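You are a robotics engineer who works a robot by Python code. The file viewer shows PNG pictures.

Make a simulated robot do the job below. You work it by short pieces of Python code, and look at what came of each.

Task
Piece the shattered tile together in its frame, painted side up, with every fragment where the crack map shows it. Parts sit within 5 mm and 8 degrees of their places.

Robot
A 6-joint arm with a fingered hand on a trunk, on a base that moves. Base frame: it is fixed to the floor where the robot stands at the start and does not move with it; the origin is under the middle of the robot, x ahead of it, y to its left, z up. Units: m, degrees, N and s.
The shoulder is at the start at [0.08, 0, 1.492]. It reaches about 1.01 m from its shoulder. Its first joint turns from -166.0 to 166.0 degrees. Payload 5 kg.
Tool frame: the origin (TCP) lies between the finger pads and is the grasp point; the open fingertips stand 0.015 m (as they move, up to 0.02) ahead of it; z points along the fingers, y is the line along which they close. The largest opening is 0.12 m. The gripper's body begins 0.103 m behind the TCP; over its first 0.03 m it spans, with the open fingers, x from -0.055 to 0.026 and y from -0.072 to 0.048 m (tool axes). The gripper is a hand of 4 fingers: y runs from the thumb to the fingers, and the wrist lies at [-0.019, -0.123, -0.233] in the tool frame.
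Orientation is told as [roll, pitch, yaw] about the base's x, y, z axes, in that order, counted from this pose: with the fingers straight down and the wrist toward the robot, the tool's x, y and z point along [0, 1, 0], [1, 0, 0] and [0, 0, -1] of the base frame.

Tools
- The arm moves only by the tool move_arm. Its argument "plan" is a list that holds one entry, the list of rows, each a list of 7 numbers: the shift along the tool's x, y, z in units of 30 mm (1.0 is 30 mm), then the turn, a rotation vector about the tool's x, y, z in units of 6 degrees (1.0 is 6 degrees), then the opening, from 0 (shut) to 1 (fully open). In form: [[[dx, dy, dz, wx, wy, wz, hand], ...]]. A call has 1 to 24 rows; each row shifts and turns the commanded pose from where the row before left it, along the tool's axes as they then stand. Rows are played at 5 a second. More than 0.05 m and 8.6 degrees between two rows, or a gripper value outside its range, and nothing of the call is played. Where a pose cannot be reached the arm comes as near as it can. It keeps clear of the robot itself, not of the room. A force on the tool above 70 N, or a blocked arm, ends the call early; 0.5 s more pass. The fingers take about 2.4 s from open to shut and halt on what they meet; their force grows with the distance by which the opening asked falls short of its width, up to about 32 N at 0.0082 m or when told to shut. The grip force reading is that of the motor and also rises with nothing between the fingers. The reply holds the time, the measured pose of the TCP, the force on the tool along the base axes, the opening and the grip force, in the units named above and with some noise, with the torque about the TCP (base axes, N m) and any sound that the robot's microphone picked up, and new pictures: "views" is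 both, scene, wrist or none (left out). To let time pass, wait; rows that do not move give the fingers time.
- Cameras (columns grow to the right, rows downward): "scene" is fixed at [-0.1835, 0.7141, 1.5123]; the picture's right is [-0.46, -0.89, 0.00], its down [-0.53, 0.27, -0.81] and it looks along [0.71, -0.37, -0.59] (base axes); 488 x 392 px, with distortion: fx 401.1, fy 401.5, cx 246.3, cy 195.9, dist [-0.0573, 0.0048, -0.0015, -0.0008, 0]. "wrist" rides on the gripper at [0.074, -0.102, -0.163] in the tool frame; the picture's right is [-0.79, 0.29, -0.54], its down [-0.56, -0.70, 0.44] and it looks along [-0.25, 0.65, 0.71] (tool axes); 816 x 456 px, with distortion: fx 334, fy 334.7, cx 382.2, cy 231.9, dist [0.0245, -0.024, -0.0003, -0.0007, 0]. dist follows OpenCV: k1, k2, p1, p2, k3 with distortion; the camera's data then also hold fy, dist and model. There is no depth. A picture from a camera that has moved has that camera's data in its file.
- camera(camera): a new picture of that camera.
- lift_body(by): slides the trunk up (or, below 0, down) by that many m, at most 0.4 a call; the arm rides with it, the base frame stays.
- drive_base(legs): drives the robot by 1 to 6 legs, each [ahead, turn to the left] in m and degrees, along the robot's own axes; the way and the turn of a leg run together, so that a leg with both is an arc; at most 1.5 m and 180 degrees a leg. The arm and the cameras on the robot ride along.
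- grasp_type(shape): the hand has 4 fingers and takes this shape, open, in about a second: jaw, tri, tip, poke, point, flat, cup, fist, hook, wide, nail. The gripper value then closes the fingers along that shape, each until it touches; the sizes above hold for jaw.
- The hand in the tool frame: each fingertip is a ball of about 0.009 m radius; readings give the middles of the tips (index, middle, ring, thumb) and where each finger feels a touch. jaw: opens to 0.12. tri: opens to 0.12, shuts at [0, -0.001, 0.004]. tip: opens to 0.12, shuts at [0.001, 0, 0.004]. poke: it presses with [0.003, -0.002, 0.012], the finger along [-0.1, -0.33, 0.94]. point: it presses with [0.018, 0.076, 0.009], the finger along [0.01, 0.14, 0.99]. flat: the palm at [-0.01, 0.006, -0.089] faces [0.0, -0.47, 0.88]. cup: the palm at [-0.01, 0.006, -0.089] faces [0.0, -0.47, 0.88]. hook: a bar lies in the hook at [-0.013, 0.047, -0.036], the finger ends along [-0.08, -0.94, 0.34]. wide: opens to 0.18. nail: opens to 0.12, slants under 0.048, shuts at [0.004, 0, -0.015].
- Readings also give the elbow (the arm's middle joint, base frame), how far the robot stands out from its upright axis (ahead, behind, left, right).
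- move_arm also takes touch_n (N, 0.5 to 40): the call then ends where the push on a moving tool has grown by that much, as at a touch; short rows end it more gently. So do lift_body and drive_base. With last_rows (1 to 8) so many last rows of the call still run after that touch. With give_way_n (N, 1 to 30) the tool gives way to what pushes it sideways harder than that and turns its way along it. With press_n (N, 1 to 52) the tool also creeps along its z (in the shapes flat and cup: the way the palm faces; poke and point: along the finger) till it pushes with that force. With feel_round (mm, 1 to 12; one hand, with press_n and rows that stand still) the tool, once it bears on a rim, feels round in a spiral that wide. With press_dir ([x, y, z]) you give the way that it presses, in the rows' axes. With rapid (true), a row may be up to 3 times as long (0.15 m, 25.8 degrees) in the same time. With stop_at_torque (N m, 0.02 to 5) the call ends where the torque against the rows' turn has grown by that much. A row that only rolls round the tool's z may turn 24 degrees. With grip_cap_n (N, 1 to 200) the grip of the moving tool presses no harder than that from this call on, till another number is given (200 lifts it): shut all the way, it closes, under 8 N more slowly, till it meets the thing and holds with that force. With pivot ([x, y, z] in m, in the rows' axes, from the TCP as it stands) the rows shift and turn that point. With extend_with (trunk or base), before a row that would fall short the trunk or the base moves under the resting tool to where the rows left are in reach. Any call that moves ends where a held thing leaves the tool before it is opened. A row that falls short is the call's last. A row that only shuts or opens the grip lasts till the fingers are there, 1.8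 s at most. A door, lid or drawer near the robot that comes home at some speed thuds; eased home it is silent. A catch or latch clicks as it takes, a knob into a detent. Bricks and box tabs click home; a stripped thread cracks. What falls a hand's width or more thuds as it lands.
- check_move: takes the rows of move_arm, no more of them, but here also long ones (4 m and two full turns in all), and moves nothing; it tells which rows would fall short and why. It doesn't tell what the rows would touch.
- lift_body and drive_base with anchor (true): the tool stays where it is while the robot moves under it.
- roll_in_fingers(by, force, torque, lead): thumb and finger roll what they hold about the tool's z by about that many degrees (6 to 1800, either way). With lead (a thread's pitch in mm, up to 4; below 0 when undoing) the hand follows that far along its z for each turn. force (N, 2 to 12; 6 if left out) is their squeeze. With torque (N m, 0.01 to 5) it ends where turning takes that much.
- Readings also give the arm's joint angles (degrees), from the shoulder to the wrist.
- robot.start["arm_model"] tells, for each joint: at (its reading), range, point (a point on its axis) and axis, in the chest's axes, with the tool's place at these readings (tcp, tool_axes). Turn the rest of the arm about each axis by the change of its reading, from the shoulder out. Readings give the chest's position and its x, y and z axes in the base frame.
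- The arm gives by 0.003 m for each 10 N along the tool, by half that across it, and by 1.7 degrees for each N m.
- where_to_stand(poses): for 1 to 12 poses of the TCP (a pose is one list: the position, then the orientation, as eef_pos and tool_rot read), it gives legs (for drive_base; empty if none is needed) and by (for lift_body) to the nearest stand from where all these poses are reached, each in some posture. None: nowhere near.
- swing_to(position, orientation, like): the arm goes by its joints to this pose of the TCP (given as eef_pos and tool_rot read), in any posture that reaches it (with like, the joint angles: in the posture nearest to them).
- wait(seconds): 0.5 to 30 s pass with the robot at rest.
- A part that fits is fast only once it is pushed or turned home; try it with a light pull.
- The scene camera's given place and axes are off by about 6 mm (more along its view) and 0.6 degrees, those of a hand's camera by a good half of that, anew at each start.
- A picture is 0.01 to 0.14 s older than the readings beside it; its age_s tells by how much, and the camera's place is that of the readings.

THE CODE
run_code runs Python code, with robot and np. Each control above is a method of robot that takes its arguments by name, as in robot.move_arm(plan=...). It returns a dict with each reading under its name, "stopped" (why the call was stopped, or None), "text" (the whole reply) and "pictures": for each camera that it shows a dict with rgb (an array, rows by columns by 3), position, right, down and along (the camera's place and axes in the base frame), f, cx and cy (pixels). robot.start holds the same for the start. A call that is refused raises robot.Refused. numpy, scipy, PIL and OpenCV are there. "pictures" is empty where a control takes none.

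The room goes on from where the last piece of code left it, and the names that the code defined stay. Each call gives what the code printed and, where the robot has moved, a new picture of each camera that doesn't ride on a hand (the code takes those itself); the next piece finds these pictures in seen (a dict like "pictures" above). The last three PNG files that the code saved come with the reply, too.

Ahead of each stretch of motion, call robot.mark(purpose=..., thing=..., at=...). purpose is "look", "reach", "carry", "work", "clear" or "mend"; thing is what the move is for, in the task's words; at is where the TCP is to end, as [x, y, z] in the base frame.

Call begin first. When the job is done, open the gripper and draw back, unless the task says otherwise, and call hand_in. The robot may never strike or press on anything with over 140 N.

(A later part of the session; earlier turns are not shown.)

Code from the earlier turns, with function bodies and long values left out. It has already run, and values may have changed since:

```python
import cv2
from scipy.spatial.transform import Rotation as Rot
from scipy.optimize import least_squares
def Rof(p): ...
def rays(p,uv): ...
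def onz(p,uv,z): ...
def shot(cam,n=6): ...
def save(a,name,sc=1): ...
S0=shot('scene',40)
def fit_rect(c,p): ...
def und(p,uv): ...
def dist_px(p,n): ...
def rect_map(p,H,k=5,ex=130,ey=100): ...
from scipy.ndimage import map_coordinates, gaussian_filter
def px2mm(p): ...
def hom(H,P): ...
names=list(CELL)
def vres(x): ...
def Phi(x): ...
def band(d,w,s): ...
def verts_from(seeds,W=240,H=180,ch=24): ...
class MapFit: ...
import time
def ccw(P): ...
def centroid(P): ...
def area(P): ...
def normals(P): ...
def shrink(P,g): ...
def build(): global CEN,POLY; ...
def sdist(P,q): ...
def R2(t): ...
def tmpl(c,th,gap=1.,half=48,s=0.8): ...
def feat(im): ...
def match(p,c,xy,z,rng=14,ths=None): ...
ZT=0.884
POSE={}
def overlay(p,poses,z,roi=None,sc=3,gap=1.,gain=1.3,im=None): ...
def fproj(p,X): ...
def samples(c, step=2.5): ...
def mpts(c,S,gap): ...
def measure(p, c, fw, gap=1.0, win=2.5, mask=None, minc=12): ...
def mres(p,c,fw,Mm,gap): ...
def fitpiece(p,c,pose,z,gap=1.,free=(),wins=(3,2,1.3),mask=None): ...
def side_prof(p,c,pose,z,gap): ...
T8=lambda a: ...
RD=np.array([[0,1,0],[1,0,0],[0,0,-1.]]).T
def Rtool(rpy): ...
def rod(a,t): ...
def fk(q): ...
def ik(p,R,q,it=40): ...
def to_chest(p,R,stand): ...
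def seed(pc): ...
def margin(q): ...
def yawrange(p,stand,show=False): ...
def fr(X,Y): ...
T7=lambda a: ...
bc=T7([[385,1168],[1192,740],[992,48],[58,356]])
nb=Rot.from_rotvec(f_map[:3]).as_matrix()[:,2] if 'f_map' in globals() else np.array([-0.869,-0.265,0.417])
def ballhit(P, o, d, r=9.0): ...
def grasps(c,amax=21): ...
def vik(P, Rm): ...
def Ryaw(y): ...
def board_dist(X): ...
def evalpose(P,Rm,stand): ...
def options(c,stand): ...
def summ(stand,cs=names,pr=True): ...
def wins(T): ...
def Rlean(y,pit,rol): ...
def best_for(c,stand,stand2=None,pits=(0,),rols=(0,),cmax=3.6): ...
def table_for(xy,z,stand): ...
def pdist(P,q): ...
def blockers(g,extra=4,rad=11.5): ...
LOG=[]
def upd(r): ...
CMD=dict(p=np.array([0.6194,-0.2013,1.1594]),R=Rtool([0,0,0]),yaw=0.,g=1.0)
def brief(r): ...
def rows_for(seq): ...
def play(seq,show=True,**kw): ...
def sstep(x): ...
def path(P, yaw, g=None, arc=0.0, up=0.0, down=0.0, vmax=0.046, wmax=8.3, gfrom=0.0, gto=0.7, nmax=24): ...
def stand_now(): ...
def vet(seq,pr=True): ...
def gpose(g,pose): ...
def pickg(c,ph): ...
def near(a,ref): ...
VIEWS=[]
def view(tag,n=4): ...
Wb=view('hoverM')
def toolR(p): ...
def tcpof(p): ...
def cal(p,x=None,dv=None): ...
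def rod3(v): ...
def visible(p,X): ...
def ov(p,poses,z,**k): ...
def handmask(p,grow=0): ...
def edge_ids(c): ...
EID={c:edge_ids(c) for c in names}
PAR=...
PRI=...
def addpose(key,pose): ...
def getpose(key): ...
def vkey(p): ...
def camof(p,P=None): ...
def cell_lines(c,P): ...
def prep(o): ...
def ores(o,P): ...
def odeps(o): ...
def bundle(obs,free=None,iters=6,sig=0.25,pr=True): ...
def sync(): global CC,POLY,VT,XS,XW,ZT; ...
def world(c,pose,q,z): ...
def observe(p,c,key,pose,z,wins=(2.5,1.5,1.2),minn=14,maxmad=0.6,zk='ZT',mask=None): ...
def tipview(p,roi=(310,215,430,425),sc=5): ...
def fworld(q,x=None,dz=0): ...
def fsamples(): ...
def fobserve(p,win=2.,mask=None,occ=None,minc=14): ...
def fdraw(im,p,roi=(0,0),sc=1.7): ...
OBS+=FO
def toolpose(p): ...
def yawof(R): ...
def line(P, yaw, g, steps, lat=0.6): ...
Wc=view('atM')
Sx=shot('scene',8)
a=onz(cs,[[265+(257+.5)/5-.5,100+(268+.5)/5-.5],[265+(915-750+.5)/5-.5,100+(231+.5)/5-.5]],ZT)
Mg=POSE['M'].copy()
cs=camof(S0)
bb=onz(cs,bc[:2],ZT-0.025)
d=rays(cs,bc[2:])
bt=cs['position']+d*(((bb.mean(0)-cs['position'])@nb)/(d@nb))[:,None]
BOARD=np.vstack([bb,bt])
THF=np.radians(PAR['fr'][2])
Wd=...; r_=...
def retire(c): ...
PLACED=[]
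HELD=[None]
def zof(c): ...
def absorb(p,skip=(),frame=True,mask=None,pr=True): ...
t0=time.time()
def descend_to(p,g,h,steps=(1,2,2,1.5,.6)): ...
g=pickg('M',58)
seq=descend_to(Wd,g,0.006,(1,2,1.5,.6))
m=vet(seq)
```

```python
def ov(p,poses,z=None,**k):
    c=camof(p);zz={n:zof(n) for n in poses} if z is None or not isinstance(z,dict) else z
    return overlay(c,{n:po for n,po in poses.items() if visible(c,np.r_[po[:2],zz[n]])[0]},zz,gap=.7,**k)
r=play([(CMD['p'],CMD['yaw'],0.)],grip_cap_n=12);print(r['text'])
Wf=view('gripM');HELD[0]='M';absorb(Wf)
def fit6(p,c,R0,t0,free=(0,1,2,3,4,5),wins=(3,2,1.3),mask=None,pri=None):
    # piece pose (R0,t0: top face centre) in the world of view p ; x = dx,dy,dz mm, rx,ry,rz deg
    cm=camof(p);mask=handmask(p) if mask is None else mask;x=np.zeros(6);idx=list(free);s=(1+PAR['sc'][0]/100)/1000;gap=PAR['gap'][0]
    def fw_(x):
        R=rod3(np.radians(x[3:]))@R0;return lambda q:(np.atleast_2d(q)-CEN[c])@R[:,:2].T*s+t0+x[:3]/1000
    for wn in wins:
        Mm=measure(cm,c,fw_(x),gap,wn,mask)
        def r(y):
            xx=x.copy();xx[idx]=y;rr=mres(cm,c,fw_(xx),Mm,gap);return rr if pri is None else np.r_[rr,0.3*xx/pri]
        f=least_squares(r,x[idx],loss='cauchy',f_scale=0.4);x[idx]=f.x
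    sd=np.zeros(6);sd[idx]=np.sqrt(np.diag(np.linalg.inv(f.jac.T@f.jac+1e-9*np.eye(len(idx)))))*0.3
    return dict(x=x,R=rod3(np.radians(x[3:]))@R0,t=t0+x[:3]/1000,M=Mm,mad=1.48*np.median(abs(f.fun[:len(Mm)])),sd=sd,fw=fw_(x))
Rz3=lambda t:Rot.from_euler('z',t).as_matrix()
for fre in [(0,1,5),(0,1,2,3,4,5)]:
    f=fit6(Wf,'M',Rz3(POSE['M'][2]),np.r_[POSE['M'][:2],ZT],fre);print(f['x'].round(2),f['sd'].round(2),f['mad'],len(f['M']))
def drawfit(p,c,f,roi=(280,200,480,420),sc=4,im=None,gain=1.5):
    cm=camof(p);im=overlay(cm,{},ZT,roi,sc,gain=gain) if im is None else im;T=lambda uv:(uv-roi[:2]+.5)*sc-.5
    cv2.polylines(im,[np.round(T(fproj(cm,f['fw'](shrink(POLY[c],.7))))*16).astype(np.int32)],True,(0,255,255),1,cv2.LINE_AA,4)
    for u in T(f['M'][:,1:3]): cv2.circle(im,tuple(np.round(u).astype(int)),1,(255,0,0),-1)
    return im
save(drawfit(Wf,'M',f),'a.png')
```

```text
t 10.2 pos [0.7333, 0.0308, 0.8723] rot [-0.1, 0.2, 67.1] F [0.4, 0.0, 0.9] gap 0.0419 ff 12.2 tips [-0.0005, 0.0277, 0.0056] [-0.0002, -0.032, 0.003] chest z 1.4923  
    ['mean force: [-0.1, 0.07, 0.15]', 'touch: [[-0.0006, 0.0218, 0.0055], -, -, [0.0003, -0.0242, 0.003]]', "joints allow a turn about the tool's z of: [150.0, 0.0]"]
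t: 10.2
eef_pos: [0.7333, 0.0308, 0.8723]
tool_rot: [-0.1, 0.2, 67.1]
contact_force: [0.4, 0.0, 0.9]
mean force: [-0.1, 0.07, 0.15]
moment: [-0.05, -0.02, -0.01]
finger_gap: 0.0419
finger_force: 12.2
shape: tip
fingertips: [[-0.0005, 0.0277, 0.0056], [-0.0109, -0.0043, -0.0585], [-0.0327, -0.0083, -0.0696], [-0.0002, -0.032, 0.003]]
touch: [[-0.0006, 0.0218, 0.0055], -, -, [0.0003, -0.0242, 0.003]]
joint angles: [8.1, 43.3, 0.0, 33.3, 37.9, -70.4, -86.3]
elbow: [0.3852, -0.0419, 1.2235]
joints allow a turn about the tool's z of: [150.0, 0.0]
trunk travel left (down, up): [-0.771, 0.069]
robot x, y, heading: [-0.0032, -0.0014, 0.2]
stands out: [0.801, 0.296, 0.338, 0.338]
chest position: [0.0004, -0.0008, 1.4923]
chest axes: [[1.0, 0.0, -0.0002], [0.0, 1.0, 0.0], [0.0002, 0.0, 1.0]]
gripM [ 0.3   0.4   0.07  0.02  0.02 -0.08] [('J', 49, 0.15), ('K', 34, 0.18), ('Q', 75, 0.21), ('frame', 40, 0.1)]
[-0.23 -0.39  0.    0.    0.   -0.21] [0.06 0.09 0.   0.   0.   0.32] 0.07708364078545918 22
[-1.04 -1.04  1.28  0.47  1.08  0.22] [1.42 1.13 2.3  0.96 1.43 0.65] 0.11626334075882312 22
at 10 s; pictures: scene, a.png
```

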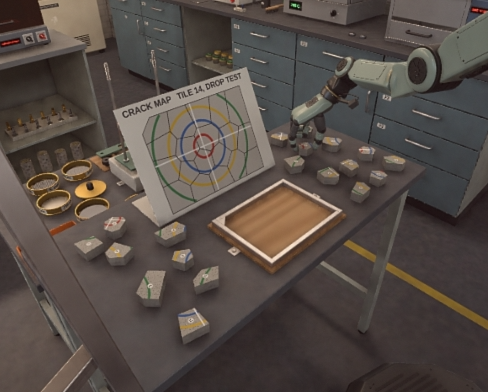

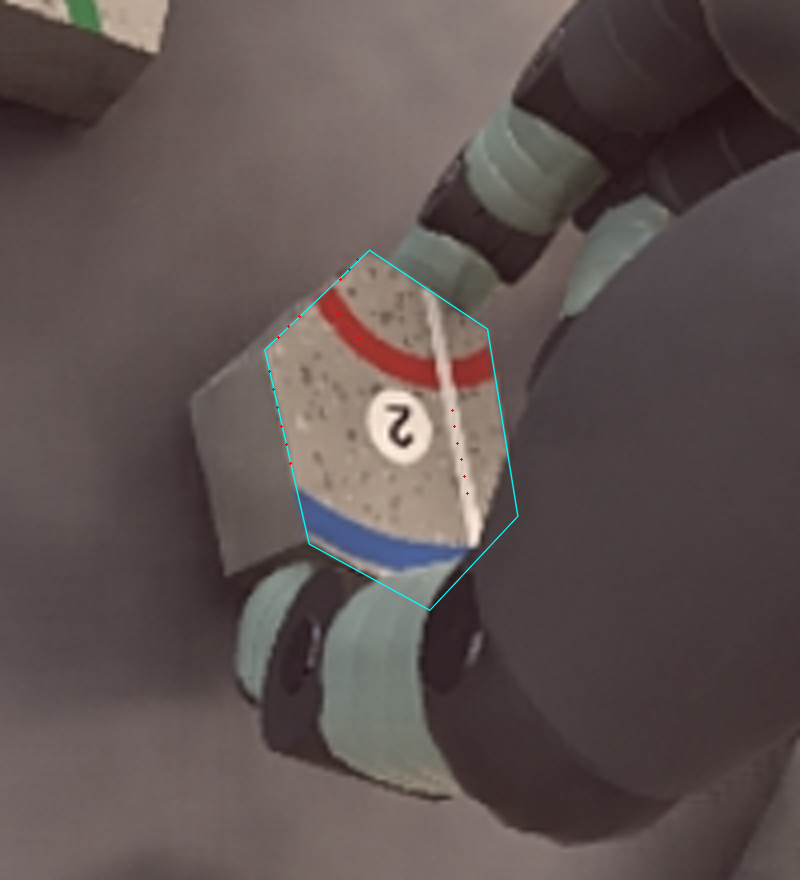

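```python
def handmask(p,grow=0,index=True):
    m=np.zeros(p['rgb'].shape[:2],np.uint8)
    if m.shape[1]<600: return m==0
    cv2.fillPoly(m,[np.int32([(452,170),(470,148),(510,143),(600,185),(700,208),(816,262),(816,456),(600,456),(540,345),(480,400),(440,425),(398,345),(408,305),(412,285),(421,258),(425,235),(455,200)])],1)
    c=cal(p);Rt=toolR(p);t0=tcpof(p);a=np.radians(np.arange(0,360,20));u=np.c_[np.cos(a),np.sin(a)]
    for k,base in ((0,[(452,175),(425,195),(460,215)]),(3,[(400,350),(440,425),(385,362),(400,420)])):
        X=t0+Rt@p['tips'][k];X2=t0+Rt@(p['tips'][k]+[0,0,-.02]);pts=[np.array(base,float)]
        for XX,rr in ((X,.0092),(X2,.0100)):
            if k==0 and not index and XX is X: continue
            pts.append(fproj(c,XX)+u*334*rr/np.linalg.norm(XX-c['position'])*1.03)
        cv2.fillConvexPoly(m,cv2.convexHull(np.int32(np.vstack(pts))),1)
    m=cv2.dilate(m,np.ones((5+grow,5+grow),np.uint8));return m==0
bundle(OBS,iters=2,pr=False)
for v,li in zip(VIEWS[1:],LOG):
    tp,Rt=toolpose(v);cm,r=li
    print(v['tag'],'true-cmd',((tp-cm['p'])*1000).round(1),'true-read',((tp-r['eef_pos'])*1000).round(1),'true-cam',((tp-tcpof(v))*1000).round(1),'rot',Rot.from_matrix(Rt@cm['R'].T).as_rotvec(degrees=True).round(2))
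HAND={}
def grip_state(p,c):
    f=fit6(p,c,Rz3(POSE[c][2]),np.r_[POSE[c][:2],ZT],(0,1,5),mask=handmask(p,index=False),wins=(4,2.5,1.5,1.2));tp,Rt=toolpose(p)
    cm=camof(p);HAND.update(c=c,p=p,Rc=cm['R'].T@f['R'],tc=cm['R'].T@(f['t']-cm['position']),Rt=Rt.T@f['R'],tt=Rt.T@(f['t']-tp),f=f)
    print('in hand',c,'moved',f['x'][[0,1,5]].round(2),'mad %.2f n %d'%(f['mad'],len(f['M'])),'top centre in tool',(HAND['tt']*1000).round(1),'tips under top',((p['tips'][[0,3],2]-HAND['tt'][2])*1000).round(1))
    return f
f=grip_state(Wf,'M');save(drawfit(Wf,'M',f),'a.png')
def target(c,off=(0,0,0)):
    x=PAR['fr'];return np.r_[fworld((CEN[c]+off[:2])*(1+PAR['sc'][0]/100))[0][:2],np.radians(x[2]+off[2])]
def tool_for(pose,ztop,yref):
    # level tool pose that puts the held piece's top centre there
    y=near(np.degrees(pose[2])-np.degrees(np.arctan2(*(RD@HAND['Rt'])[[1,0],0])),yref);return np.r_[pose[:2],ztop]-Ryaw(y)[0]@HAND['tt'],y
PAR['ZF'][0]=PAR['ZT'][0]+8
P_,y_=tool_for(target('M'),PAR['ZF'][0]/1000+0.030,-10);print(P_,y_)
seq=path(P_,y_,up=0.045,down=0.015,arc=0.01)
for s in seq: print(s[0].round(3),round(s[1]))
m=vet(seq)
```

```text
mid true-cmd [-0.   0.9 -0.8] true-read [ 0.3 -0.2  0.2] true-cam [-0.4  0.1 -0.5] rot [-0.18  0.24 -0.1 ]
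hoverM true-cmd [-0.6  0.2 -1.2] true-read [ 0.1 -0.4 -0.2] true-cam [0.2 0.5 0.6] rot [-0.03  0.19  0.09]
atM true-cmd [-0.4 -0.2 -0.5] true-read [-0.2  0.4 -0.2] true-cam [-0.7 -0.6 -0.7] rot [0.   0.18 0.15]
hoverM2 true-cmd [-1.3  0.2 -0.6] true-read [-1.5  0.6  0.5] true-cam [-0.3  0.3  0.5] rot [-0.05  0.36  0.2 ]
atM2 true-cmd [-0.9 -1.  -0.6] true-read [-0.3 -0.   0.6] true-cam [0.3 0.3 0.4] rot [-0.25  0.12 -0.18]
gripM true-cmd [-0.9 -1.1 -1.1] true-read [-0.4 -0.1  0.2] true-cam [0.1 0.1 0.1] rot [-0.3   0.01 -0.18]
in hand M moved [-0.22 -0.38 -0.15] mad 0.10 n 32 top centre in tool [ 2.1 -0.5 -3.2] tips under top [8.8 6.2]
[0.44631577 0.29297453 0.91051554] -15.692863808541034
[0.734 0.032 0.888] 67
[0.728 0.037 0.917] 65
[0.7   0.063 0.923] 57
[0.672 0.088 0.926] 49
[0.644 0.113 0.929] 41
[0.616 0.139 0.931] 33
[0.588 0.164 0.932] 25
[0.561 0.189 0.932] 17
[0.533 0.214 0.932] 9
[0.505 0.24  0.93 ] 1
[0.477 0.265 0.928] -7
[0.449 0.29  0.924] -15
[0.446 0.293 0.911] -16
rows 13 joint margin 8.5 board clearance 0.041 | every row is in reach
fingertips at the last pose, as now bent (base frame): [[0.473, 0.285, 0.905], [0.439, 0.283, 0.969], [0.429, 0.263, 0.979], [0.415, 0.301, 0.907]]
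at 10 s; pictures: scene, a.png
```

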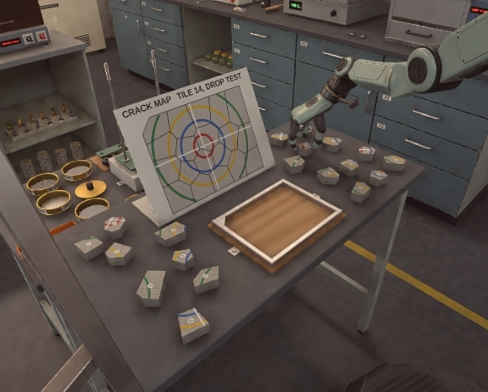

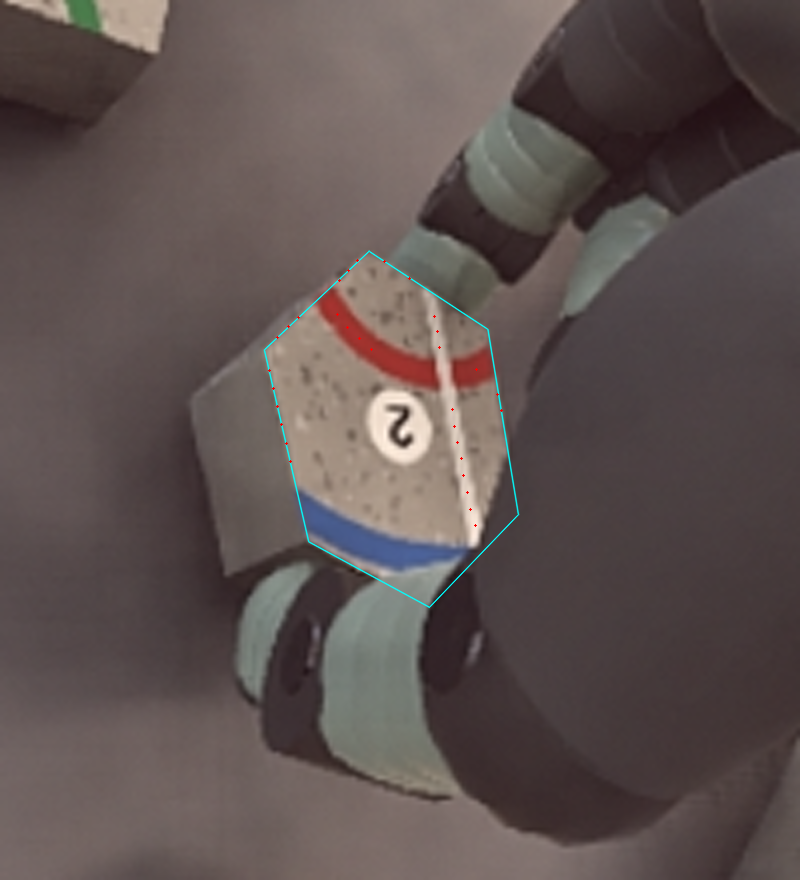

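```python
robot.mark(purpose='carry',thing='fragment 2 to its place in the frame',at=(P_-[0,0,.03]).round(3).tolist())
play(seq);Wg=view('preM')
def hpass(im):
    g=np.log(im.astype(np.float32)+12);return g-cv2.GaussianBlur(g,(0,0),3.)
def slip(p,free=(0,1,2,3,4,5)):
    # dense alignment of the held piece's top between the grip picture and p (camera frame)
    c=HAND['c'];p0=HAND['p'];P=shrink(POLY[c],2.2);gx,gy=np.meshgrid(np.arange(P[:,0].min(),P[:,0].max(),.6),np.arange(P[:,1].min(),P[:,1].max(),.6));q=np.c_[gx.ravel(),gy.ravel()];q=q[sdist(P,q)<0]
    L=np.c_[(q-CEN[c])*(1+PAR['sc'][0]/100)/1000,np.zeros(len(q))]
    def px(x):
        X=L@(HAND['Rc']@rod3(np.radians(x[3:]))).T+HAND['tc']+HAND['Rc']@x[:3]/1000;return dist_px(p,X[:,:2]/X[:,2:])
    u0=px(np.zeros(6));m=handmask(p0,4,False)&handmask(p,4,False);ok=m[u0[:,1].astype(int),u0[:,0].astype(int)];L=L[ok];u0=u0[ok]
    x=np.zeros(6);idx=list(free)
    from scipy.ndimage import spline_filter
    x0,y0=(u0.min(0)-25).astype(int).clip(0);x1,y1=(u0.max(0)+25).astype(int)
    def prepim(im,sg):
        g=np.log(im[y0:y1,x0:x1]+12);g=cv2.GaussianBlur(g,(0,0),sg);return [spline_filter(g[...,k]) for k in range(3)]
    smp=lambda G_,u:np.stack([map_coordinates(g,[u[:,1]-y0,u[:,0]-x0],order=3,prefilter=False,mode='nearest') for g in G_],1)
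    Xn=L[:,:2]/.03;Bm=np.stack([Xn[:,0]**i*Xn[:,1]**j for i in range(4) for j in range(4-i)],1);Qm,_=np.linalg.qr(Bm)
    for sg in (2.5,1.2,0.7):
        A=smp(prepim(p0['rgb'],sg),u0);G_=prepim(p['rgb'],sg);A=A-Qm@(Qm.T@A);nA=(A*A).sum()
        def r(y):
            xx=x.copy();xx[idx]=y;B=smp(G_,px(xx));B=B-Qm@(Qm.T@B);B*=np.sqrt(nA/(B*B).sum());return np.r_[(B-A).ravel(),xx*[.02,.02,.03,.01,.01,.01]]
        f=least_squares(r,x[idx],loss='soft_l1',f_scale=.04,diff_step=None,max_nfev=20);x[idx]=f.x
    Rc=HAND['Rc']@rod3(np.radians(x[3:]));tc=HAND['tc']+HAND['Rc']@x[:3]/1000
    return dict(x=x,Rc=Rc,tc=tc,rms=np.std(f.fun),tool=np.r_[HAND['Rt']@x[:3],HAND['Rt']@x[3:]])
def heldmask(p,Rc,tc,c):
    P=shrink(POLY[c],-1.5)-CEN[c];L=np.vstack([np.c_[P,np.zeros(len(P))],np.c_[P,np.full(len(P),-25.)]])/1000;X=L@Rc.T+tc
    m=np.ones(p['rgb'].shape[:2],np.uint8);cv2.fillConvexPoly(m,cv2.convexHull(np.int32(dist_px(p,X[:,:2]/X[:,2:]))),0);m=cv2.erode(m,np.ones((7,7),np.uint8));return (m>0)&handmask(p)
s=slip(Wg);print(s['tool'].round(2),s['rms']);s2=slip(Wg,(0,1,5));print(s2['tool'].round(2),s2['rms'])
absorb(Wg,mask=heldmask(Wg,s['Rc'],s['tc'],'M'));bundle(OBS,iters=3)
im=fdraw(ov(Wg,{c:POSE[c] for c in names if c!='M'},sc=1.7),Wg);save(im,'a.png')
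```

```text
t 13.4 pos [0.4463, 0.2925, 0.9102] rot [0.1, -0.3, -15.7] F [0.1, 0.0, -0.9] gap 0.0396 ff 12.4 tips [-0.0005, 0.0277, 0.0056] [-0.0002, -0.032, 0.003] chest z 1.4923  
    ['touch: [[-0.0003, 0.022, 0.0048], -, -, [0.0012, -0.0248, 0.0034]]', "joints allow a turn about the tool's z of: [40.0, -160.0]"]
[ 0.   -0.37  0.73  0.13 -0.54 -0.1 ] 0.030377321099168488
[ 0.32 -0.83  0.   -0.   -0.   -0.32] 0.031232926160488735
preM [-0.6  -0.55 -0.43 -0.15 -0.3   0.08] [('D', 18, 0.17), ('I', 55, 0.26), ('J', 17, 0.12), ('frame', 220, 0.26)]
mad 0.124
  XS [ 1.02 -5.62 -2.75 -0.25 -0.49  0.32] +- [1.99 2.03 3.23 0.04 0.1  0.07]
  ZT [875.49] +- [3.1]
  gap [0.68 0.49] +- [0.03 0.06]
  sc [-0.45] +- [0.2]
  CC [-7.98  4.02] +- [0.04 0.04]
  dims [120.16  89.95  23.92] +- [0.04 0.05 0.35]
  XW [ 1.82  3.69 -1.09 -0.22  0.05  0.06] +- [0.66 0.62 3.06 0.08 0.07 0.09]
  fr [475.41 285.46 -73.47 869.9 ] +- [0.63 0.62 0.12 3.1 ]
  fd [120.82  91.12  11.14  10.5 ] +- [0.27 0.18 0.07 0.07]
  V5 [ 0.45  0.3   0.43  0.03  0.09 -0.07] +- [0.33 0.31 0.3  0.06 0.06 0.05]
  V6 [ 0.13  0.25  0.06 -0.02  0.02 -0.07] +- [0.34 0.31 0.3  0.06 0.06 0.05]
  V7 [ 0.01 -0.02 -0.12 -0.13 -0.18  0.07] +- [0.66 0.65 0.38 0.08 0.08 0.05]
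at 13 s; pictures: scene, a.png
```

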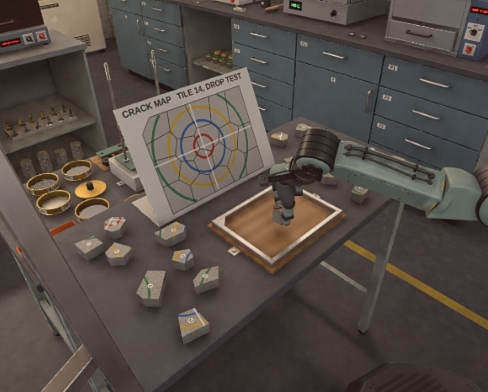

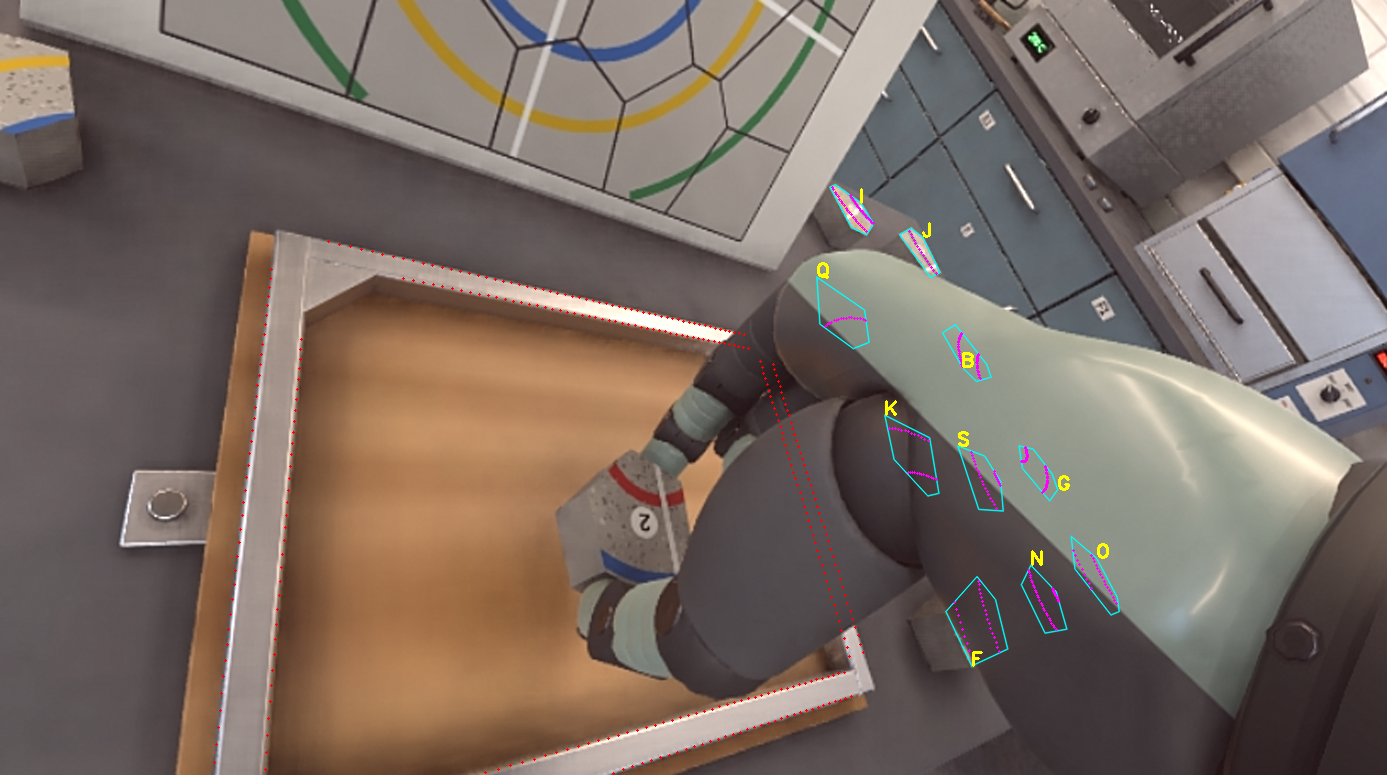

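```python
def zoomf(p,roi,sc=8,gain=1.3):
    im=overlay(p,{},ZT,roi,sc,gain=gain);c=camof(p);a,b=PAR['fd'][:2]
    S=fsamples();S=S[S[:,4]==0]
    for dz,col in ((0,(255,0,0)),(-12,(0,255,0))):
        X=fworld(S[:,:2],dz=dz);X=X[visible(c,X)]
        for u in (fproj(c,X)-roi[:2]+.5)*sc-.5: cv2.circle(im,tuple(np.round(u).astype(int)),2,col,-1)
    return im
save(zoomf(Wg,(135,125,305,255),8),'a.png');save(zoomf(Wg,(380,350,530,456),9),'b.png')
# profiles across each rail, in frame mm at the rail's top height
import matplotlib;matplotlib.use('Agg');import matplotlib.pyplot as plt
fig,ax=plt.subplots(2,3,figsize=(15,8));ax=ax.ravel()
for a_,(p,nm,n,ts) in zip(ax,[(Wg,'left',(-1,0),np.arange(-40,40,1.)),(Wg,'far',(0,1),np.arange(-80,0,1.)),(Wg,'near',(0,-1),np.arange(10,70,1.)),(Wb,'right b',(1,0),np.arange(-60,20,1.)),(Wd,'right d',(1,0),np.arange(10,70,1.)),(Wd,'far d',(0,1),np.arange(60,110,1.))]):
    n=np.array(n);t=np.abs(n[::-1]);d=np.arange(-22,20,.1);base=120 if n[0] else 90;c=camof(p)
    X=fworld(((base+d)[:,None,None]*n+ts[None,:,None]*t).reshape(-1,2));uv=fproj(c,X)
    for k,col in enumerate('rgb'): a_.plot(d,map_coordinates(p['rgb'][...,k],uv[:,::-1].T,order=3).reshape(len(d),-1).mean(1),col)
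    v=(c['position']-X.mean(0));a_.set_title(nm+' view slope %.2f'%((R2(THF).T@v[:2])@n/v[2]));a_.grid();a_.set_xticks(np.arange(-22,20,2))
plt.tight_layout();plt.savefig('c.png');plt.close()
```

```text
Traceback (most recent call last):
  File "code32", line 11, in <module>
    import matplotlib;matplotlib.use('Agg');import matplotlib.pyplot as plt
    ^^^^^^^^^^^^^^^^^
ModuleNotFoundError: No module named 'matplotlib'
at 13 s; pictures: a.png, b.png
```

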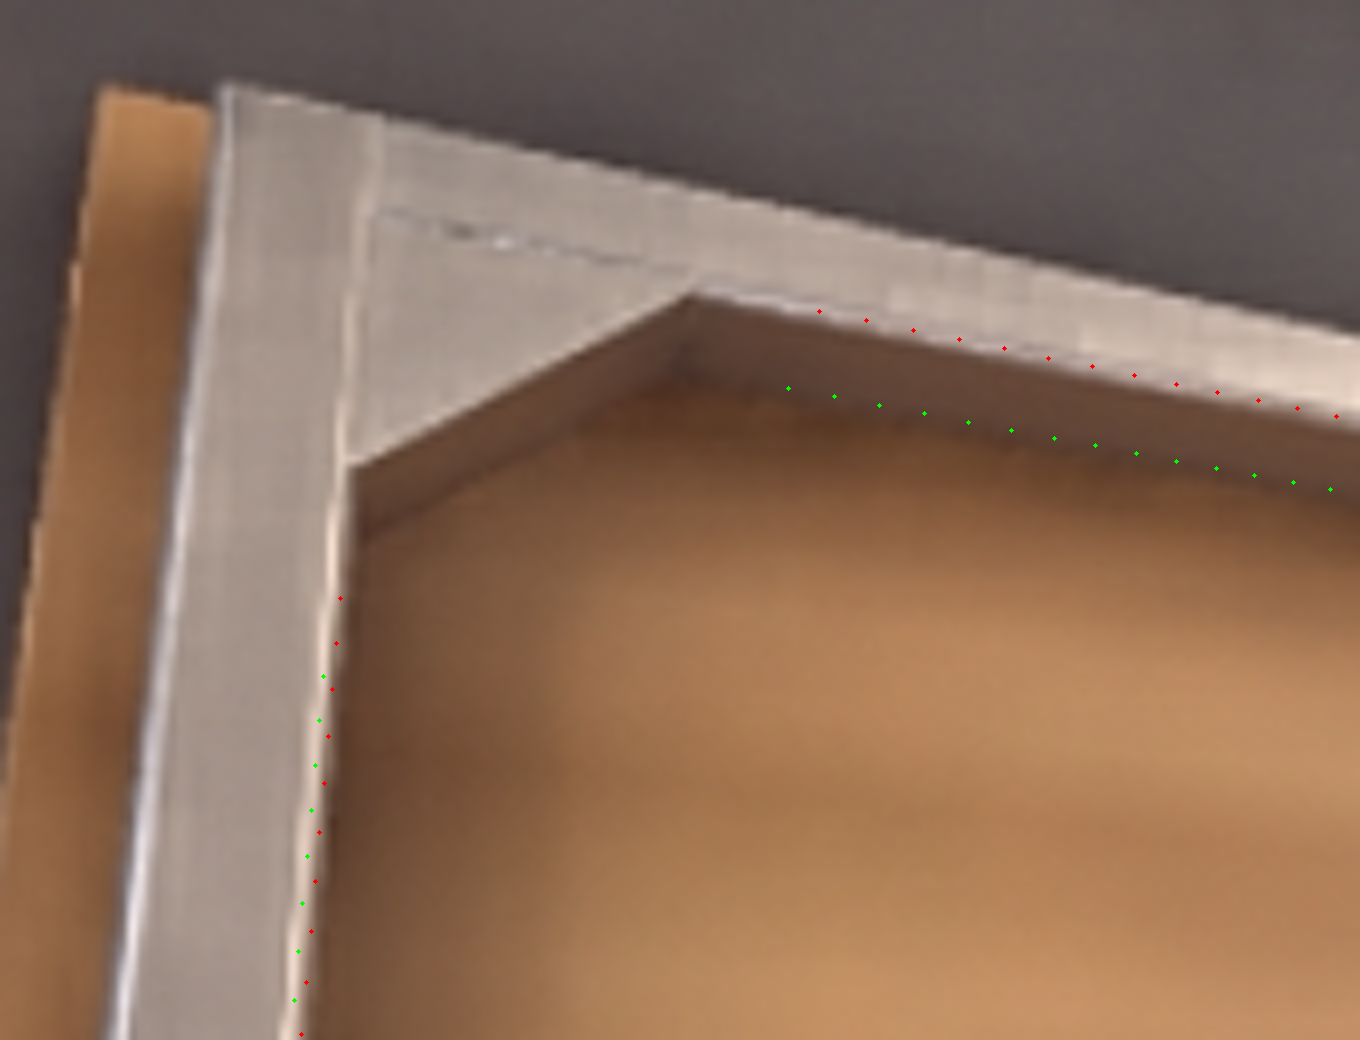

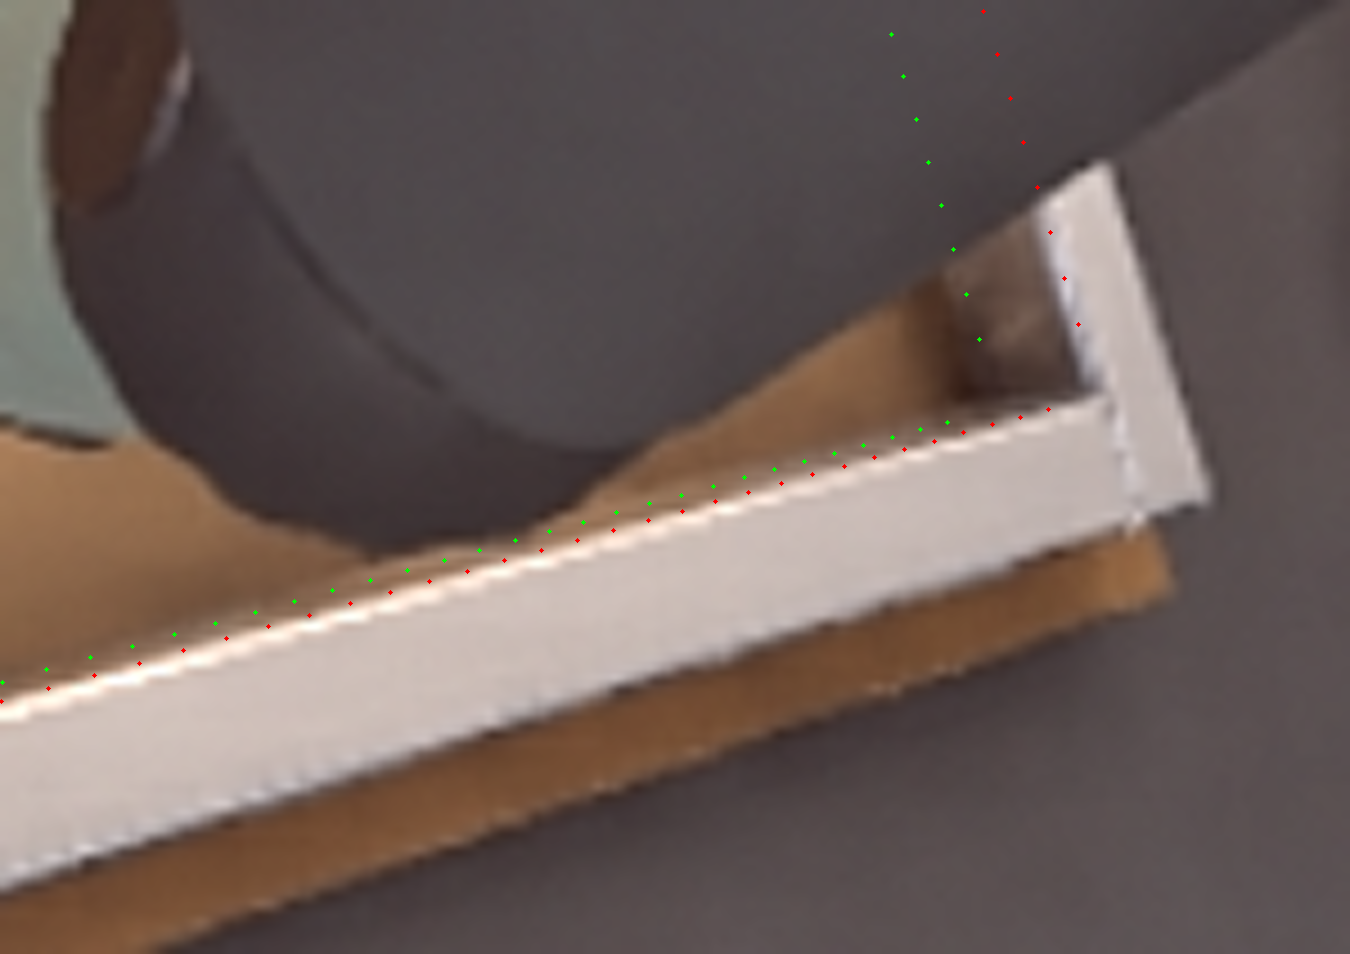

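```python
_ores0=ores
def ores(o,P):
    if o['c']!='frame': return _ores0(o,P)
    cm=camof(o['p'],P);d=o['n']@cm['R'].T;S=o['S'];x=P['fr'];Rf=R2(np.radians(x[2]))
    X=(cm['position']+d*((x[3]/1000-cm['position'][2])/d[:,2])[:,None])[:,:2]*1000
    q=(X-x[:2])@Rf;a,b,w1,w2=P['fd'];isx=abs(S[:,2])>.9;sg=np.where(S[:,4]>0,1,-1)
    slope=((d[:,:2]@Rf)*S[:,2:4]).sum(1)*sg/-d[:,2]   # >0: the ray leaves over this edge
    bev=np.maximum(slope-1,0)*1.0*sg
    return ((q*S[:,2:4]).sum(1)-np.where(isx,a,b)-S[:,4]*w1-bev)*o['w']*0.6
OBS=[o for o in OBS if not(o['c']=='frame' and o['p'] is S0)]
for o in OBS:
    if o['c']=='frame': o['wt']=4
bundle(OBS,iters=4);PAR['fd'][3]=PAR['fd'][2]
def frep(o):
    r=ores(o,PAR)/o['w']/.6;S=o['S'];out=[]
    for nm,n in dict(L=(-1,0),R=(1,0),F=(0,1),N=(0,-1)).items():
        for k in (0,1):
            m=(S[:,2]==n[0])&(S[:,3]==n[1])&(S[:,4]==k)
            if m.sum()>2: out.append('%s%s %.2f(%d)'%(nm,'io'[k],np.median(r[m]),m.sum()))
    return ' '.join(out)
for o in OBS:
    if o['c']=='frame': print(o['p']['tag'],frep(o))
```

```text
mad 0.148
  XS [ 2.11 -6.   -3.51 -0.24 -0.46  0.31] +- [2.06 2.12 3.23 0.04 0.11 0.07]
  ZT [875.86] +- [3.09]
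  gap [0.67 0.49] +- [0.03 0.06]
  sc [-0.6] +- [0.19]
  CC [-7.98  4.02] +- [0.04 0.04]
  dims [120.16  89.94  23.92] +- [0.04 0.05 0.35]
  XW [ 2.03  3.75 -1.2  -0.25  0.06  0.06] +- [0.66 0.62 3.06 0.08 0.07 0.09]
  fr [475.41 285.35 -73.48 870.07] +- [0.62 0.63 0.12 3.1 ]
  fd [121.    90.91  10.74  12.  ] +- [0.27 0.17 0.03 1.  ]
  V5 [ 0.49  0.23  0.6   0.02  0.12 -0.06] +- [0.33 0.31 0.3  0.05 0.05 0.04]
  V6 [ 0.2   0.16  0.24 -0.03  0.06 -0.07] +- [0.33 0.31 0.3  0.06 0.06 0.05]
  V7 [-0.02 -0.15 -0.41 -0.16 -0.22  0.04] +- [0.66 0.64 0.36 0.07 0.08 0.05]
mid Ri -0.34(23) Ro 0.33(24) Fi -0.15(40) Fo 0.29(40)
hoverM Ri -0.32(43) Ro 0.16(43) Fi 0.14(41) Fo -0.20(43) Ni 0.06(9) No -0.27(7)
atM Ri -0.31(27) Ro 0.28(32) Fi -0.20(18) Fo -0.07(21)
hoverM2 Ri -0.27(28) Ro 0.22(28) Fi 0.12(23) Fo -0.19(25)
atM2 Ri -0.17(11) Ro 0.22(17) Fi 0.22(6) Fo -0.19(7)
gripM Ri -0.12(11) Ro 0.22(17) Fi 0.26(5) Fo -0.16(7)
preM Li 0.10(34) Lo -0.07(40) Fi 0.62(43) Fo 0.01(52) Ni 0.19(20) No -0.12(31)
at 13 s; pictures: none, as the robot has not moved
```

```python
from scipy.optimize import minimize
def disp_of(c):
    # offset of a placed piece from its nominal place: mm, mm, deg in the frame's axes
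    x=PAR['fr'];t=target(c);return np.r_[R2(np.radians(x[2])).T@(POSE[c][:2]-t[:2])*1000,near(np.degrees(POSE[c][2]-t[2]),0)]
def joints():
    s=1+PAR['sc'][0]/100;gp=PAR['gap'][0];rows=[];a,b=PAR['fd'][:2];d=PAR['dims']
    for i,c in enumerate(names):
        P=POLY[c];N=normals(P)
        for k,e in enumerate(EID[c]):
            if 0<=e<i: continue
            n=N[k]
            for v in (P[k],P[(k+1)%len(P)]):
                row=np.zeros(57);lev=lambda cc:np.r_[n,np.radians(1)*(n@np.array([-(v-CEN[cc])[1],(v-CEN[cc])[0]]))]
                row[3*i:3*i+3]=-lev(c)
                if e>=0: row[3*e:3*e+3]=lev(names[e]);g0=2*gp
                else: g0=gp+(a-d[0]*s if abs(n[0])>.9 else b-d[1]*s if abs(n[1])>.9 else 1.4)
                rows.append((row,g0,c,names[e] if e>=0 else 'wall'))
    return rows
def layout(cur=None,pr=False):
    J=joints();A=np.array([j[0] for j in J]);g0=np.array([j[1] for j in J]);x=np.zeros(57);fr_=np.ones(57,bool)
    for c in PLACED:
        i=names.index(c);x[3*i:3*i+3]=disp_of(c);fr_[3*i:3*i+3]=False
    solid=set(PLACED)|{'wall'}
    w=np.array([(2. if cur in j[2:] and (j[2] in solid or j[3] in solid) else 1.) for j in J])
    def f(y):
        xx=x.copy();xx[fr_]=y;e=w*np.exp(-(g0+A@xx-1.5)/.5);return e.sum()+.02*(y*y).sum(),(-(e@A)/.5)[fr_]+.04*y
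    if fr_.any(): x[fr_]=minimize(f,x[fr_],jac=True,method='L-BFGS-B').x
    gaps=g0+A@x
    if pr: print('min gap',gaps.min().round(2),'median',np.median(gaps).round(2))
    return dict(zip(names,x.reshape(-1,3))),gaps,J
def gaps_of(c,d):
    L,_,J=layout();L[c]=d;x=np.concatenate([L[n] for n in names]);out={}
    for row,g0,a,b in J:
        if c in(a,b):
            o=b if a==c else a
            if o in PLACED or o=='wall': out.setdefault(o,[]).append(float(round(g0+row@x,1)))
    return out
L,gp_,J=layout('M',True);print({k:v.round(1).tolist() for k,v in L.items()})
def held_now(p,s):
    cm=camof(p);R=cm['R']@s['Rc'];t=cm['position']+cm['R']@s['tc'];return R,t
def aim(p,s,c,dz,off=None,deep=12.5):
    # commanded pose that brings the held piece over its place, its top dz above the seated height
    R,t=held_now(p,s);off=layout(c)[0][c] if off is None else off;T=target(c,off);tp,Rt=toolpose(p)
    dy=near(np.degrees(T[2]-np.arctan2(R[1,0],R[0,0])),0);mid=t-R[:,2]*deep/1000
    new=np.r_[T[:2],PAR['ZF'][0]/1000+dz]-Rz3(np.radians(dy))@(np.r_[mid[:2],t[2]]-tp)
    print('  held: off by',((T[:2]-mid[:2])*1000).round(2),'mm',round(dy,2),'deg; top %.1f over seat; tilt'%(t[2]*1000-PAR['ZF'][0]),np.degrees(R[:2,2]).round(1))
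    return CMD['p']+new-tp,CMD['yaw']+dy
PAR['ZF'][0]=PAR['ZT'][0]+8
P_,y_=aim(Wg,s,'M',0.003)
seq=line(P_,y_,0.,[1,1.6,1.2,.5]);vet(seq);play(seq)
Wh=view('lowM');s=slip(Wh);print(s['tool'].round(2),s['rms']);absorb(Wh,mask=heldmask(Wh,s['Rc'],s['tc'],'M'));print(frep(OBS[-1]))
P_,y_=aim(Wh,s,'M',0.0)
```

```text
min gap 1.34 median 1.72
{'A': [-0.2, 0.4, 0.1], 'B': [0.1, 0.6, -0.0], 'C': [0.5, 0.6, -0.0], 'D': [0.8, 0.6, 0.0], 'E': [0.9, 0.5, 0.0], 'F': [-0.5, 0.2, 0.1], 'G': [-0.1, 0.3, 0.0], 'H': [0.4, 0.2, 0.0], 'I': [0.7, 0.1, -0.0], 'J': [0.8, -0.1, 0.0], 'K': [-0.7, -0.1, 0.0], 'L': [-0.4, -0.2, 0.0], 'M': [0.0, -0.2, -0.0], 'N': [0.4, -0.2, -0.0], 'O': [0.5, -0.6, -0.0], 'P': [0.7, -0.5, 0.0], 'Q': [-0.7, -0.6, -0.0], 'R': [-0.3, -0.6, -0.0], 'S': [0.1, -0.7, -0.0]}
  held: off by [0.85 0.66] mm -0.12 deg; top 28.7 over seat; tilt [-0.5  0.6]
rows 4 joint margin 25.9 board clearance 0.166 | every row is in reach
fingertips at the last pose, as now bent (base frame): [[0.474, 0.286, 0.879], [0.441, 0.284, 0.953], [0.432, 0.263, 0.961], [0.416, 0.302, 0.881]]
t 14.6 pos [0.4473, 0.2929, 0.8826] rot [0.1, 0.0, -15.7] F [0.1, -0.2, -1.0] gap 0.0396 ff 12.3 tips [-0.0005, 0.0277, 0.0056] [-0.0002, -0.032, 0.003] chest z 1.4923  
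    ['touch: [[-0.0001, 0.0214, 0.0053], -, -, [0.0005, -0.0243, 0.0032]]', "joints allow a turn about the tool's z of: [50.0, -170.0]"]
[ 0.01 -0.37  0.72  0.16 -0.57 -0.01] 0.029280169345673155
lowM [-0.86  0.65 -0.06 -0.15 -0.04 -0.02] [('I', 58, 0.17), ('J', 75, 0.15), ('frame', 229, 0.28)]
Li 0.17(33) Lo -0.12(39) Ro -0.11(4) Fi 0.75(42) Fo 0.07(53) Ni 0.19(29) No -0.17(29)
  held: off by [-0.3  -0.13] mm 0.08 deg; top 2.5 over seat; tilt [-0.1  0.6]
at 15 s; pictures: scene
```

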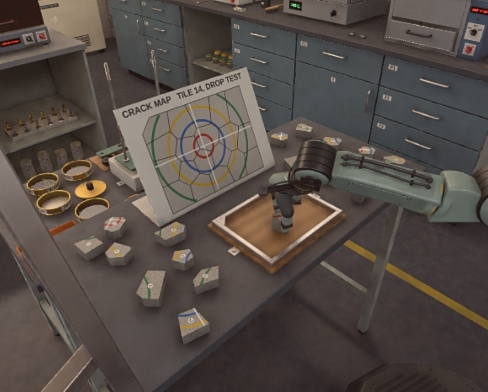

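```python
def clean_frame(o):
    cm=camof(o['p']);d=o['n']@cm['R'].T;S=o['S'];sg=np.where(S[:,4]>0,1,-1)
    slope=((d[:,:2]@R2(np.radians(PAR['fr'][2])))*S[:,2:4]).sum(1)*sg/-d[:,2]
    o['w']=o['M'][:,5]*o['M'][:,6]*np.where(slope<-0.45,0.3,1);return o
for o in OBS:
    if o['c']=='frame': clean_frame(o)
_fo=fobserve
def fobserve(p,win=2.,mask=None):
    o=_fo(p,win,mask)
    if o: o['wt']=4;clean_frame(o)
    return o
bundle(OBS,iters=3)
for o in OBS[-6:]:
    if o['c']=='frame': print(frep(o))
P_,y_=aim(Wh,s,'M',-0.004)
seq=line(P_,y_,0.,[1]*8,lat=0.2)
z0=CMD['p'][2];r=play(seq,touch_n=2.0);print(z0,seq[-1][0],r['text'])
Wi=view('downM');s=slip(Wi);print(s['tool'].round(2),s['rms']);absorb(Wi,mask=heldmask(Wi,s['Rc'],s['tc'],'M'));aim(Wi,s,'M',0.)
```

```text
mad 0.132
  XS [ 1.51 -6.17 -3.43 -0.23 -0.48  0.33] +- [1.95 1.97 3.21 0.04 0.1  0.07]
  ZT [875.67] +- [3.09]
  gap [0.67 0.5 ] +- [0.03 0.06]
  sc [-0.48] +- [0.19]
  CC [-7.98  4.02] +- [0.04 0.04]
  dims [120.16  89.95  23.92] +- [0.04 0.05 0.35]
  XW [ 1.9   3.45 -1.15 -0.22  0.1   0.06] +- [0.64 0.6  3.06 0.07 0.06 0.09]
  fr [475.51 285.32 -73.46 870.07] +- [0.54 0.57 0.11 3.09]
  fd [120.95  91.07  10.51  12.  ] +- [0.24 0.15 0.04 1.  ]
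  V6 [ 0.13  0.1   0.08  0.02  0.04 -0.07] +- [0.33 0.31 0.28 0.05 0.06 0.04]
  V7 [ 0.45 -0.38 -0.31 -0.13 -0.17  0.08] +- [0.51 0.5  0.33 0.07 0.07 0.05]
  V8 [-0.5   0.35 -0.05 -0.1  -0.01  0.01] +- [0.51 0.49 0.33 0.06 0.07 0.05]
Li -0.04(34) Lo 0.02(40) Fi 0.42(43) Fo 0.05(52) Ni 0.04(20) No -0.03(31)
Li 0.04(33) Lo -0.02(39) Ro 0.21(4) Fi 0.49(42) Fo 0.05(53) Ni 0.06(29) No -0.08(29)
  held: off by [-0.34  0.05] mm 0.08 deg; top 2.5 over seat; tilt [-0.1  0.5]
t 16.2 pos [0.4461, 0.2935, 0.8812] rot [0.1, 0.0, -15.7] F [-0.5, 0.0, 1.0] gap 0.0392 ff 11.8 tips [-0.0005, 0.0277, 0.0056] [-0.0002, -0.032, 0.003] chest z 1.4923 STOP stopped in row 5: the force on the tool changed by as much as was asked; the commanded pose now lies on the row's line, as far along as the tool got
    ['touch: [[0.0001, 0.0222, 0.0052], -, -, [-0.0005, -0.0236, 0.0027]]', "joints allow a turn about the tool's z of: [50.0, -170.0]", "stopped in row 5: the force on the tool changed by as much as was asked; the commanded pose now lies on the row's line, as far along as the tool got"]
0.8848140522564238 [0.44682653 0.29368721 0.87833936] t: 16.2
eef_pos: [0.4461, 0.2935, 0.8812]
tool_rot: [0.1, 0.0, -15.7]
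contact_force: [-0.5, 0.0, 1.0]
moment: [-0.01, -0.01, -0.04]
finger_gap: 0.0392
finger_force: 11.8
shape: tip
fingertips: [[-0.0005, 0.0277, 0.0056], [-0.0111, -0.0031, -0.0687], [-0.0324, -0.0055, -0.0774], [-0.0002, -0.032, 0.003]]
touch: [[0.0001, 0.0222, 0.0052], -, -, [-0.0005, -0.0236, 0.0027]]
joint angles: [-51.8, 1.7, 0.0, 99.6, -33.9, -85.9, 65.3]
elbow: [0.1132, 0.0412, 1.0875]
joints allow a turn about the tool's z of: [50.0, -170.0]
trunk travel left (down, up): [-0.771, 0.069]
robot x, y, heading: [-0.0032, -0.0014, 0.2]
stands out: [0.506, 0.296, 0.415, 0.338]
chest position: [-0.0, -0.0008, 1.4923]
chest axes: [[1.0, 0.0, 0.0001], [0.0, 1.0, 0.0], [-0.0001, 0.0, 1.0]]
stopped in row 5: the force on the tool changed by as much as was asked; the commanded pose now lies on the row's line, as far along as the tool got
[-0.07 -0.42  0.56  0.09 -0.13 -0.18] 0.030721325598805953
downM [-0.51  0.18 -0.55 -0.12  0.   -0.03] [('I', 58, 0.14), ('J', 75, 0.12), ('frame', 233, 0.13)]
  held: off by [ 0.28 -0.66] mm -0.09 deg; top 0.5 over seat; tilt [-0.3  0.1]
at 16 s; pictures: scene
```

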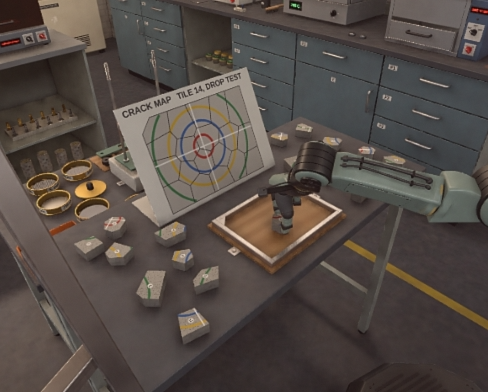

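```python
R_,t_=held_now(Wi,s);PAR['ZF'][0]=t_[2]*1000;PRI['ZF']=(PAR['ZF'].copy(),np.array([.5]));print(PAR['ZF']-PAR['ZT'])
for v,li in zip(VIEWS[-3:],LOG[-3:]):
    tp,Rt=toolpose(v);cm,r=li
    print(v['tag'],'true-cmd',((tp-cm['p'])*1000).round(1),'true-read',((tp-r['eef_pos'])*1000).round(1),'true-cam',((tp-tcpof(v))*1000).round(1),'rot',Rot.from_matrix(Rt@cm['R'].T).as_rotvec(degrees=True).round(2))
P_,y_=aim(Wi,s,'M',0.)
play([(P_,y_,0.)])
Wj=view('adjM');s=slip(Wj);print(s['tool'].round(2),s['rms']);absorb(Wj,mask=heldmask(Wj,s['Rc'],s['tc'],'M'));aim(Wj,s,'M',0.)
robot.mark(purpose='clear',thing='fragment 2',at=(CMD['p']+[0,0,.04]).round(3).tolist())
play([(CMD['p'],CMD['yaw'],(g['w']+9)/120)])
Wk=view('relM');retire('M');R_,t_=held_now(Wj,s);addpose('M',np.r_[t_[:2],np.arctan2(R_[1,0],R_[0,0])]);PLACED.append('M');HELD[0]=None;sync();print('before',disp_of('M').round(2))
new=absorb(Wk,skip='M');o=observe(Wk,'M','M',POSE['M'],zof('M'),zk='ZF',mask=handmask(Wk,index=False));OBS.append(o);bundle([o],free=lambda k:k=='PM',pr=False);print('after',disp_of('M').round(2),layout()[0]['M'])
save(fdraw(ov(Wk,{'M':POSE['M']},sc=1.7),Wk),'a.png')
```

```text
[8.69080662]
preM true-cmd [-0.2 -0.3 -0.6] true-read [-0.2  0.2 -0.3] true-cam [ 1.1 -0.7  0.1] rot [-0.11 -0.33  0.01]
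lowM true-cmd [ 0.1 -0.2 -1.1] true-read [-0.   0.5  1.1] true-cam [-0.4  0.1  0.1] rot [-0.01 -0.06  0.01]
downM true-cmd [-0.2  0.4  3.2] true-read [0.6 0.6 0.3] true-cam [-0.6 -0.2 -0.3] rot [ 0.   -0.06 -0.06]
  held: off by [ 0.28 -0.66] mm -0.09 deg; top 0.0 over seat; tilt [-0.3  0.1]
t 16.5 pos [0.4462, 0.2916, 0.881] rot [0.1, 0.0, -15.7] F [-0.3, 0.9, 0.2] gap 0.0392 ff 12.2 tips [-0.0005, 0.0277, 0.0056] [-0.0002, -0.032, 0.003] chest z 1.4923  
    ['touch: [[0.0001, 0.0225, 0.0053], -, -, [-0.0004, -0.0242, 0.003]]', "joints allow a turn about the tool's z of: [50.0, -170.0]"]
[-0.14 -0.27  0.84 -0.01 -0.11 -0.16] 0.03293636958183466
adjM [ 0.25  1.59 -0.29 -0.06 -0.03 -0.05] [('I', 58, 0.11), ('J', 75, 0.15), ('frame', 230, 0.13)]
  held: off by [-0.13  0.27] mm -0.09 deg; top -0.3 over seat; tilt [-0.5  0.1]
t 18.2 pos [0.4462, 0.2913, 0.8809] rot [0.1, 0.0, -15.7] F [-0.9, 0.2, 0.1] gap 0.0538 ff 0.1 tips [-0.0005, 0.0363, 0.0052] [0.0, -0.0365, 0.0044] chest z 1.4923  
    ['mean force: [-0.04, 0.08, 0.15]', "joints allow a turn about the tool's z of: [50.0, -170.0]"]
before [ 0.29 -0.21  0.1 ]
relM [ 0.31  1.29 -0.27 -0.04 -0.02 -0.05] [('I', 58, 0.13), ('J', 75, 0.13), ('frame', 232, 0.13)]
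after [ 0.43 -0.32 -0.14] [ 0.42625389 -0.32228851 -0.14379875]
at 18 s; pictures: scene, a.png
```

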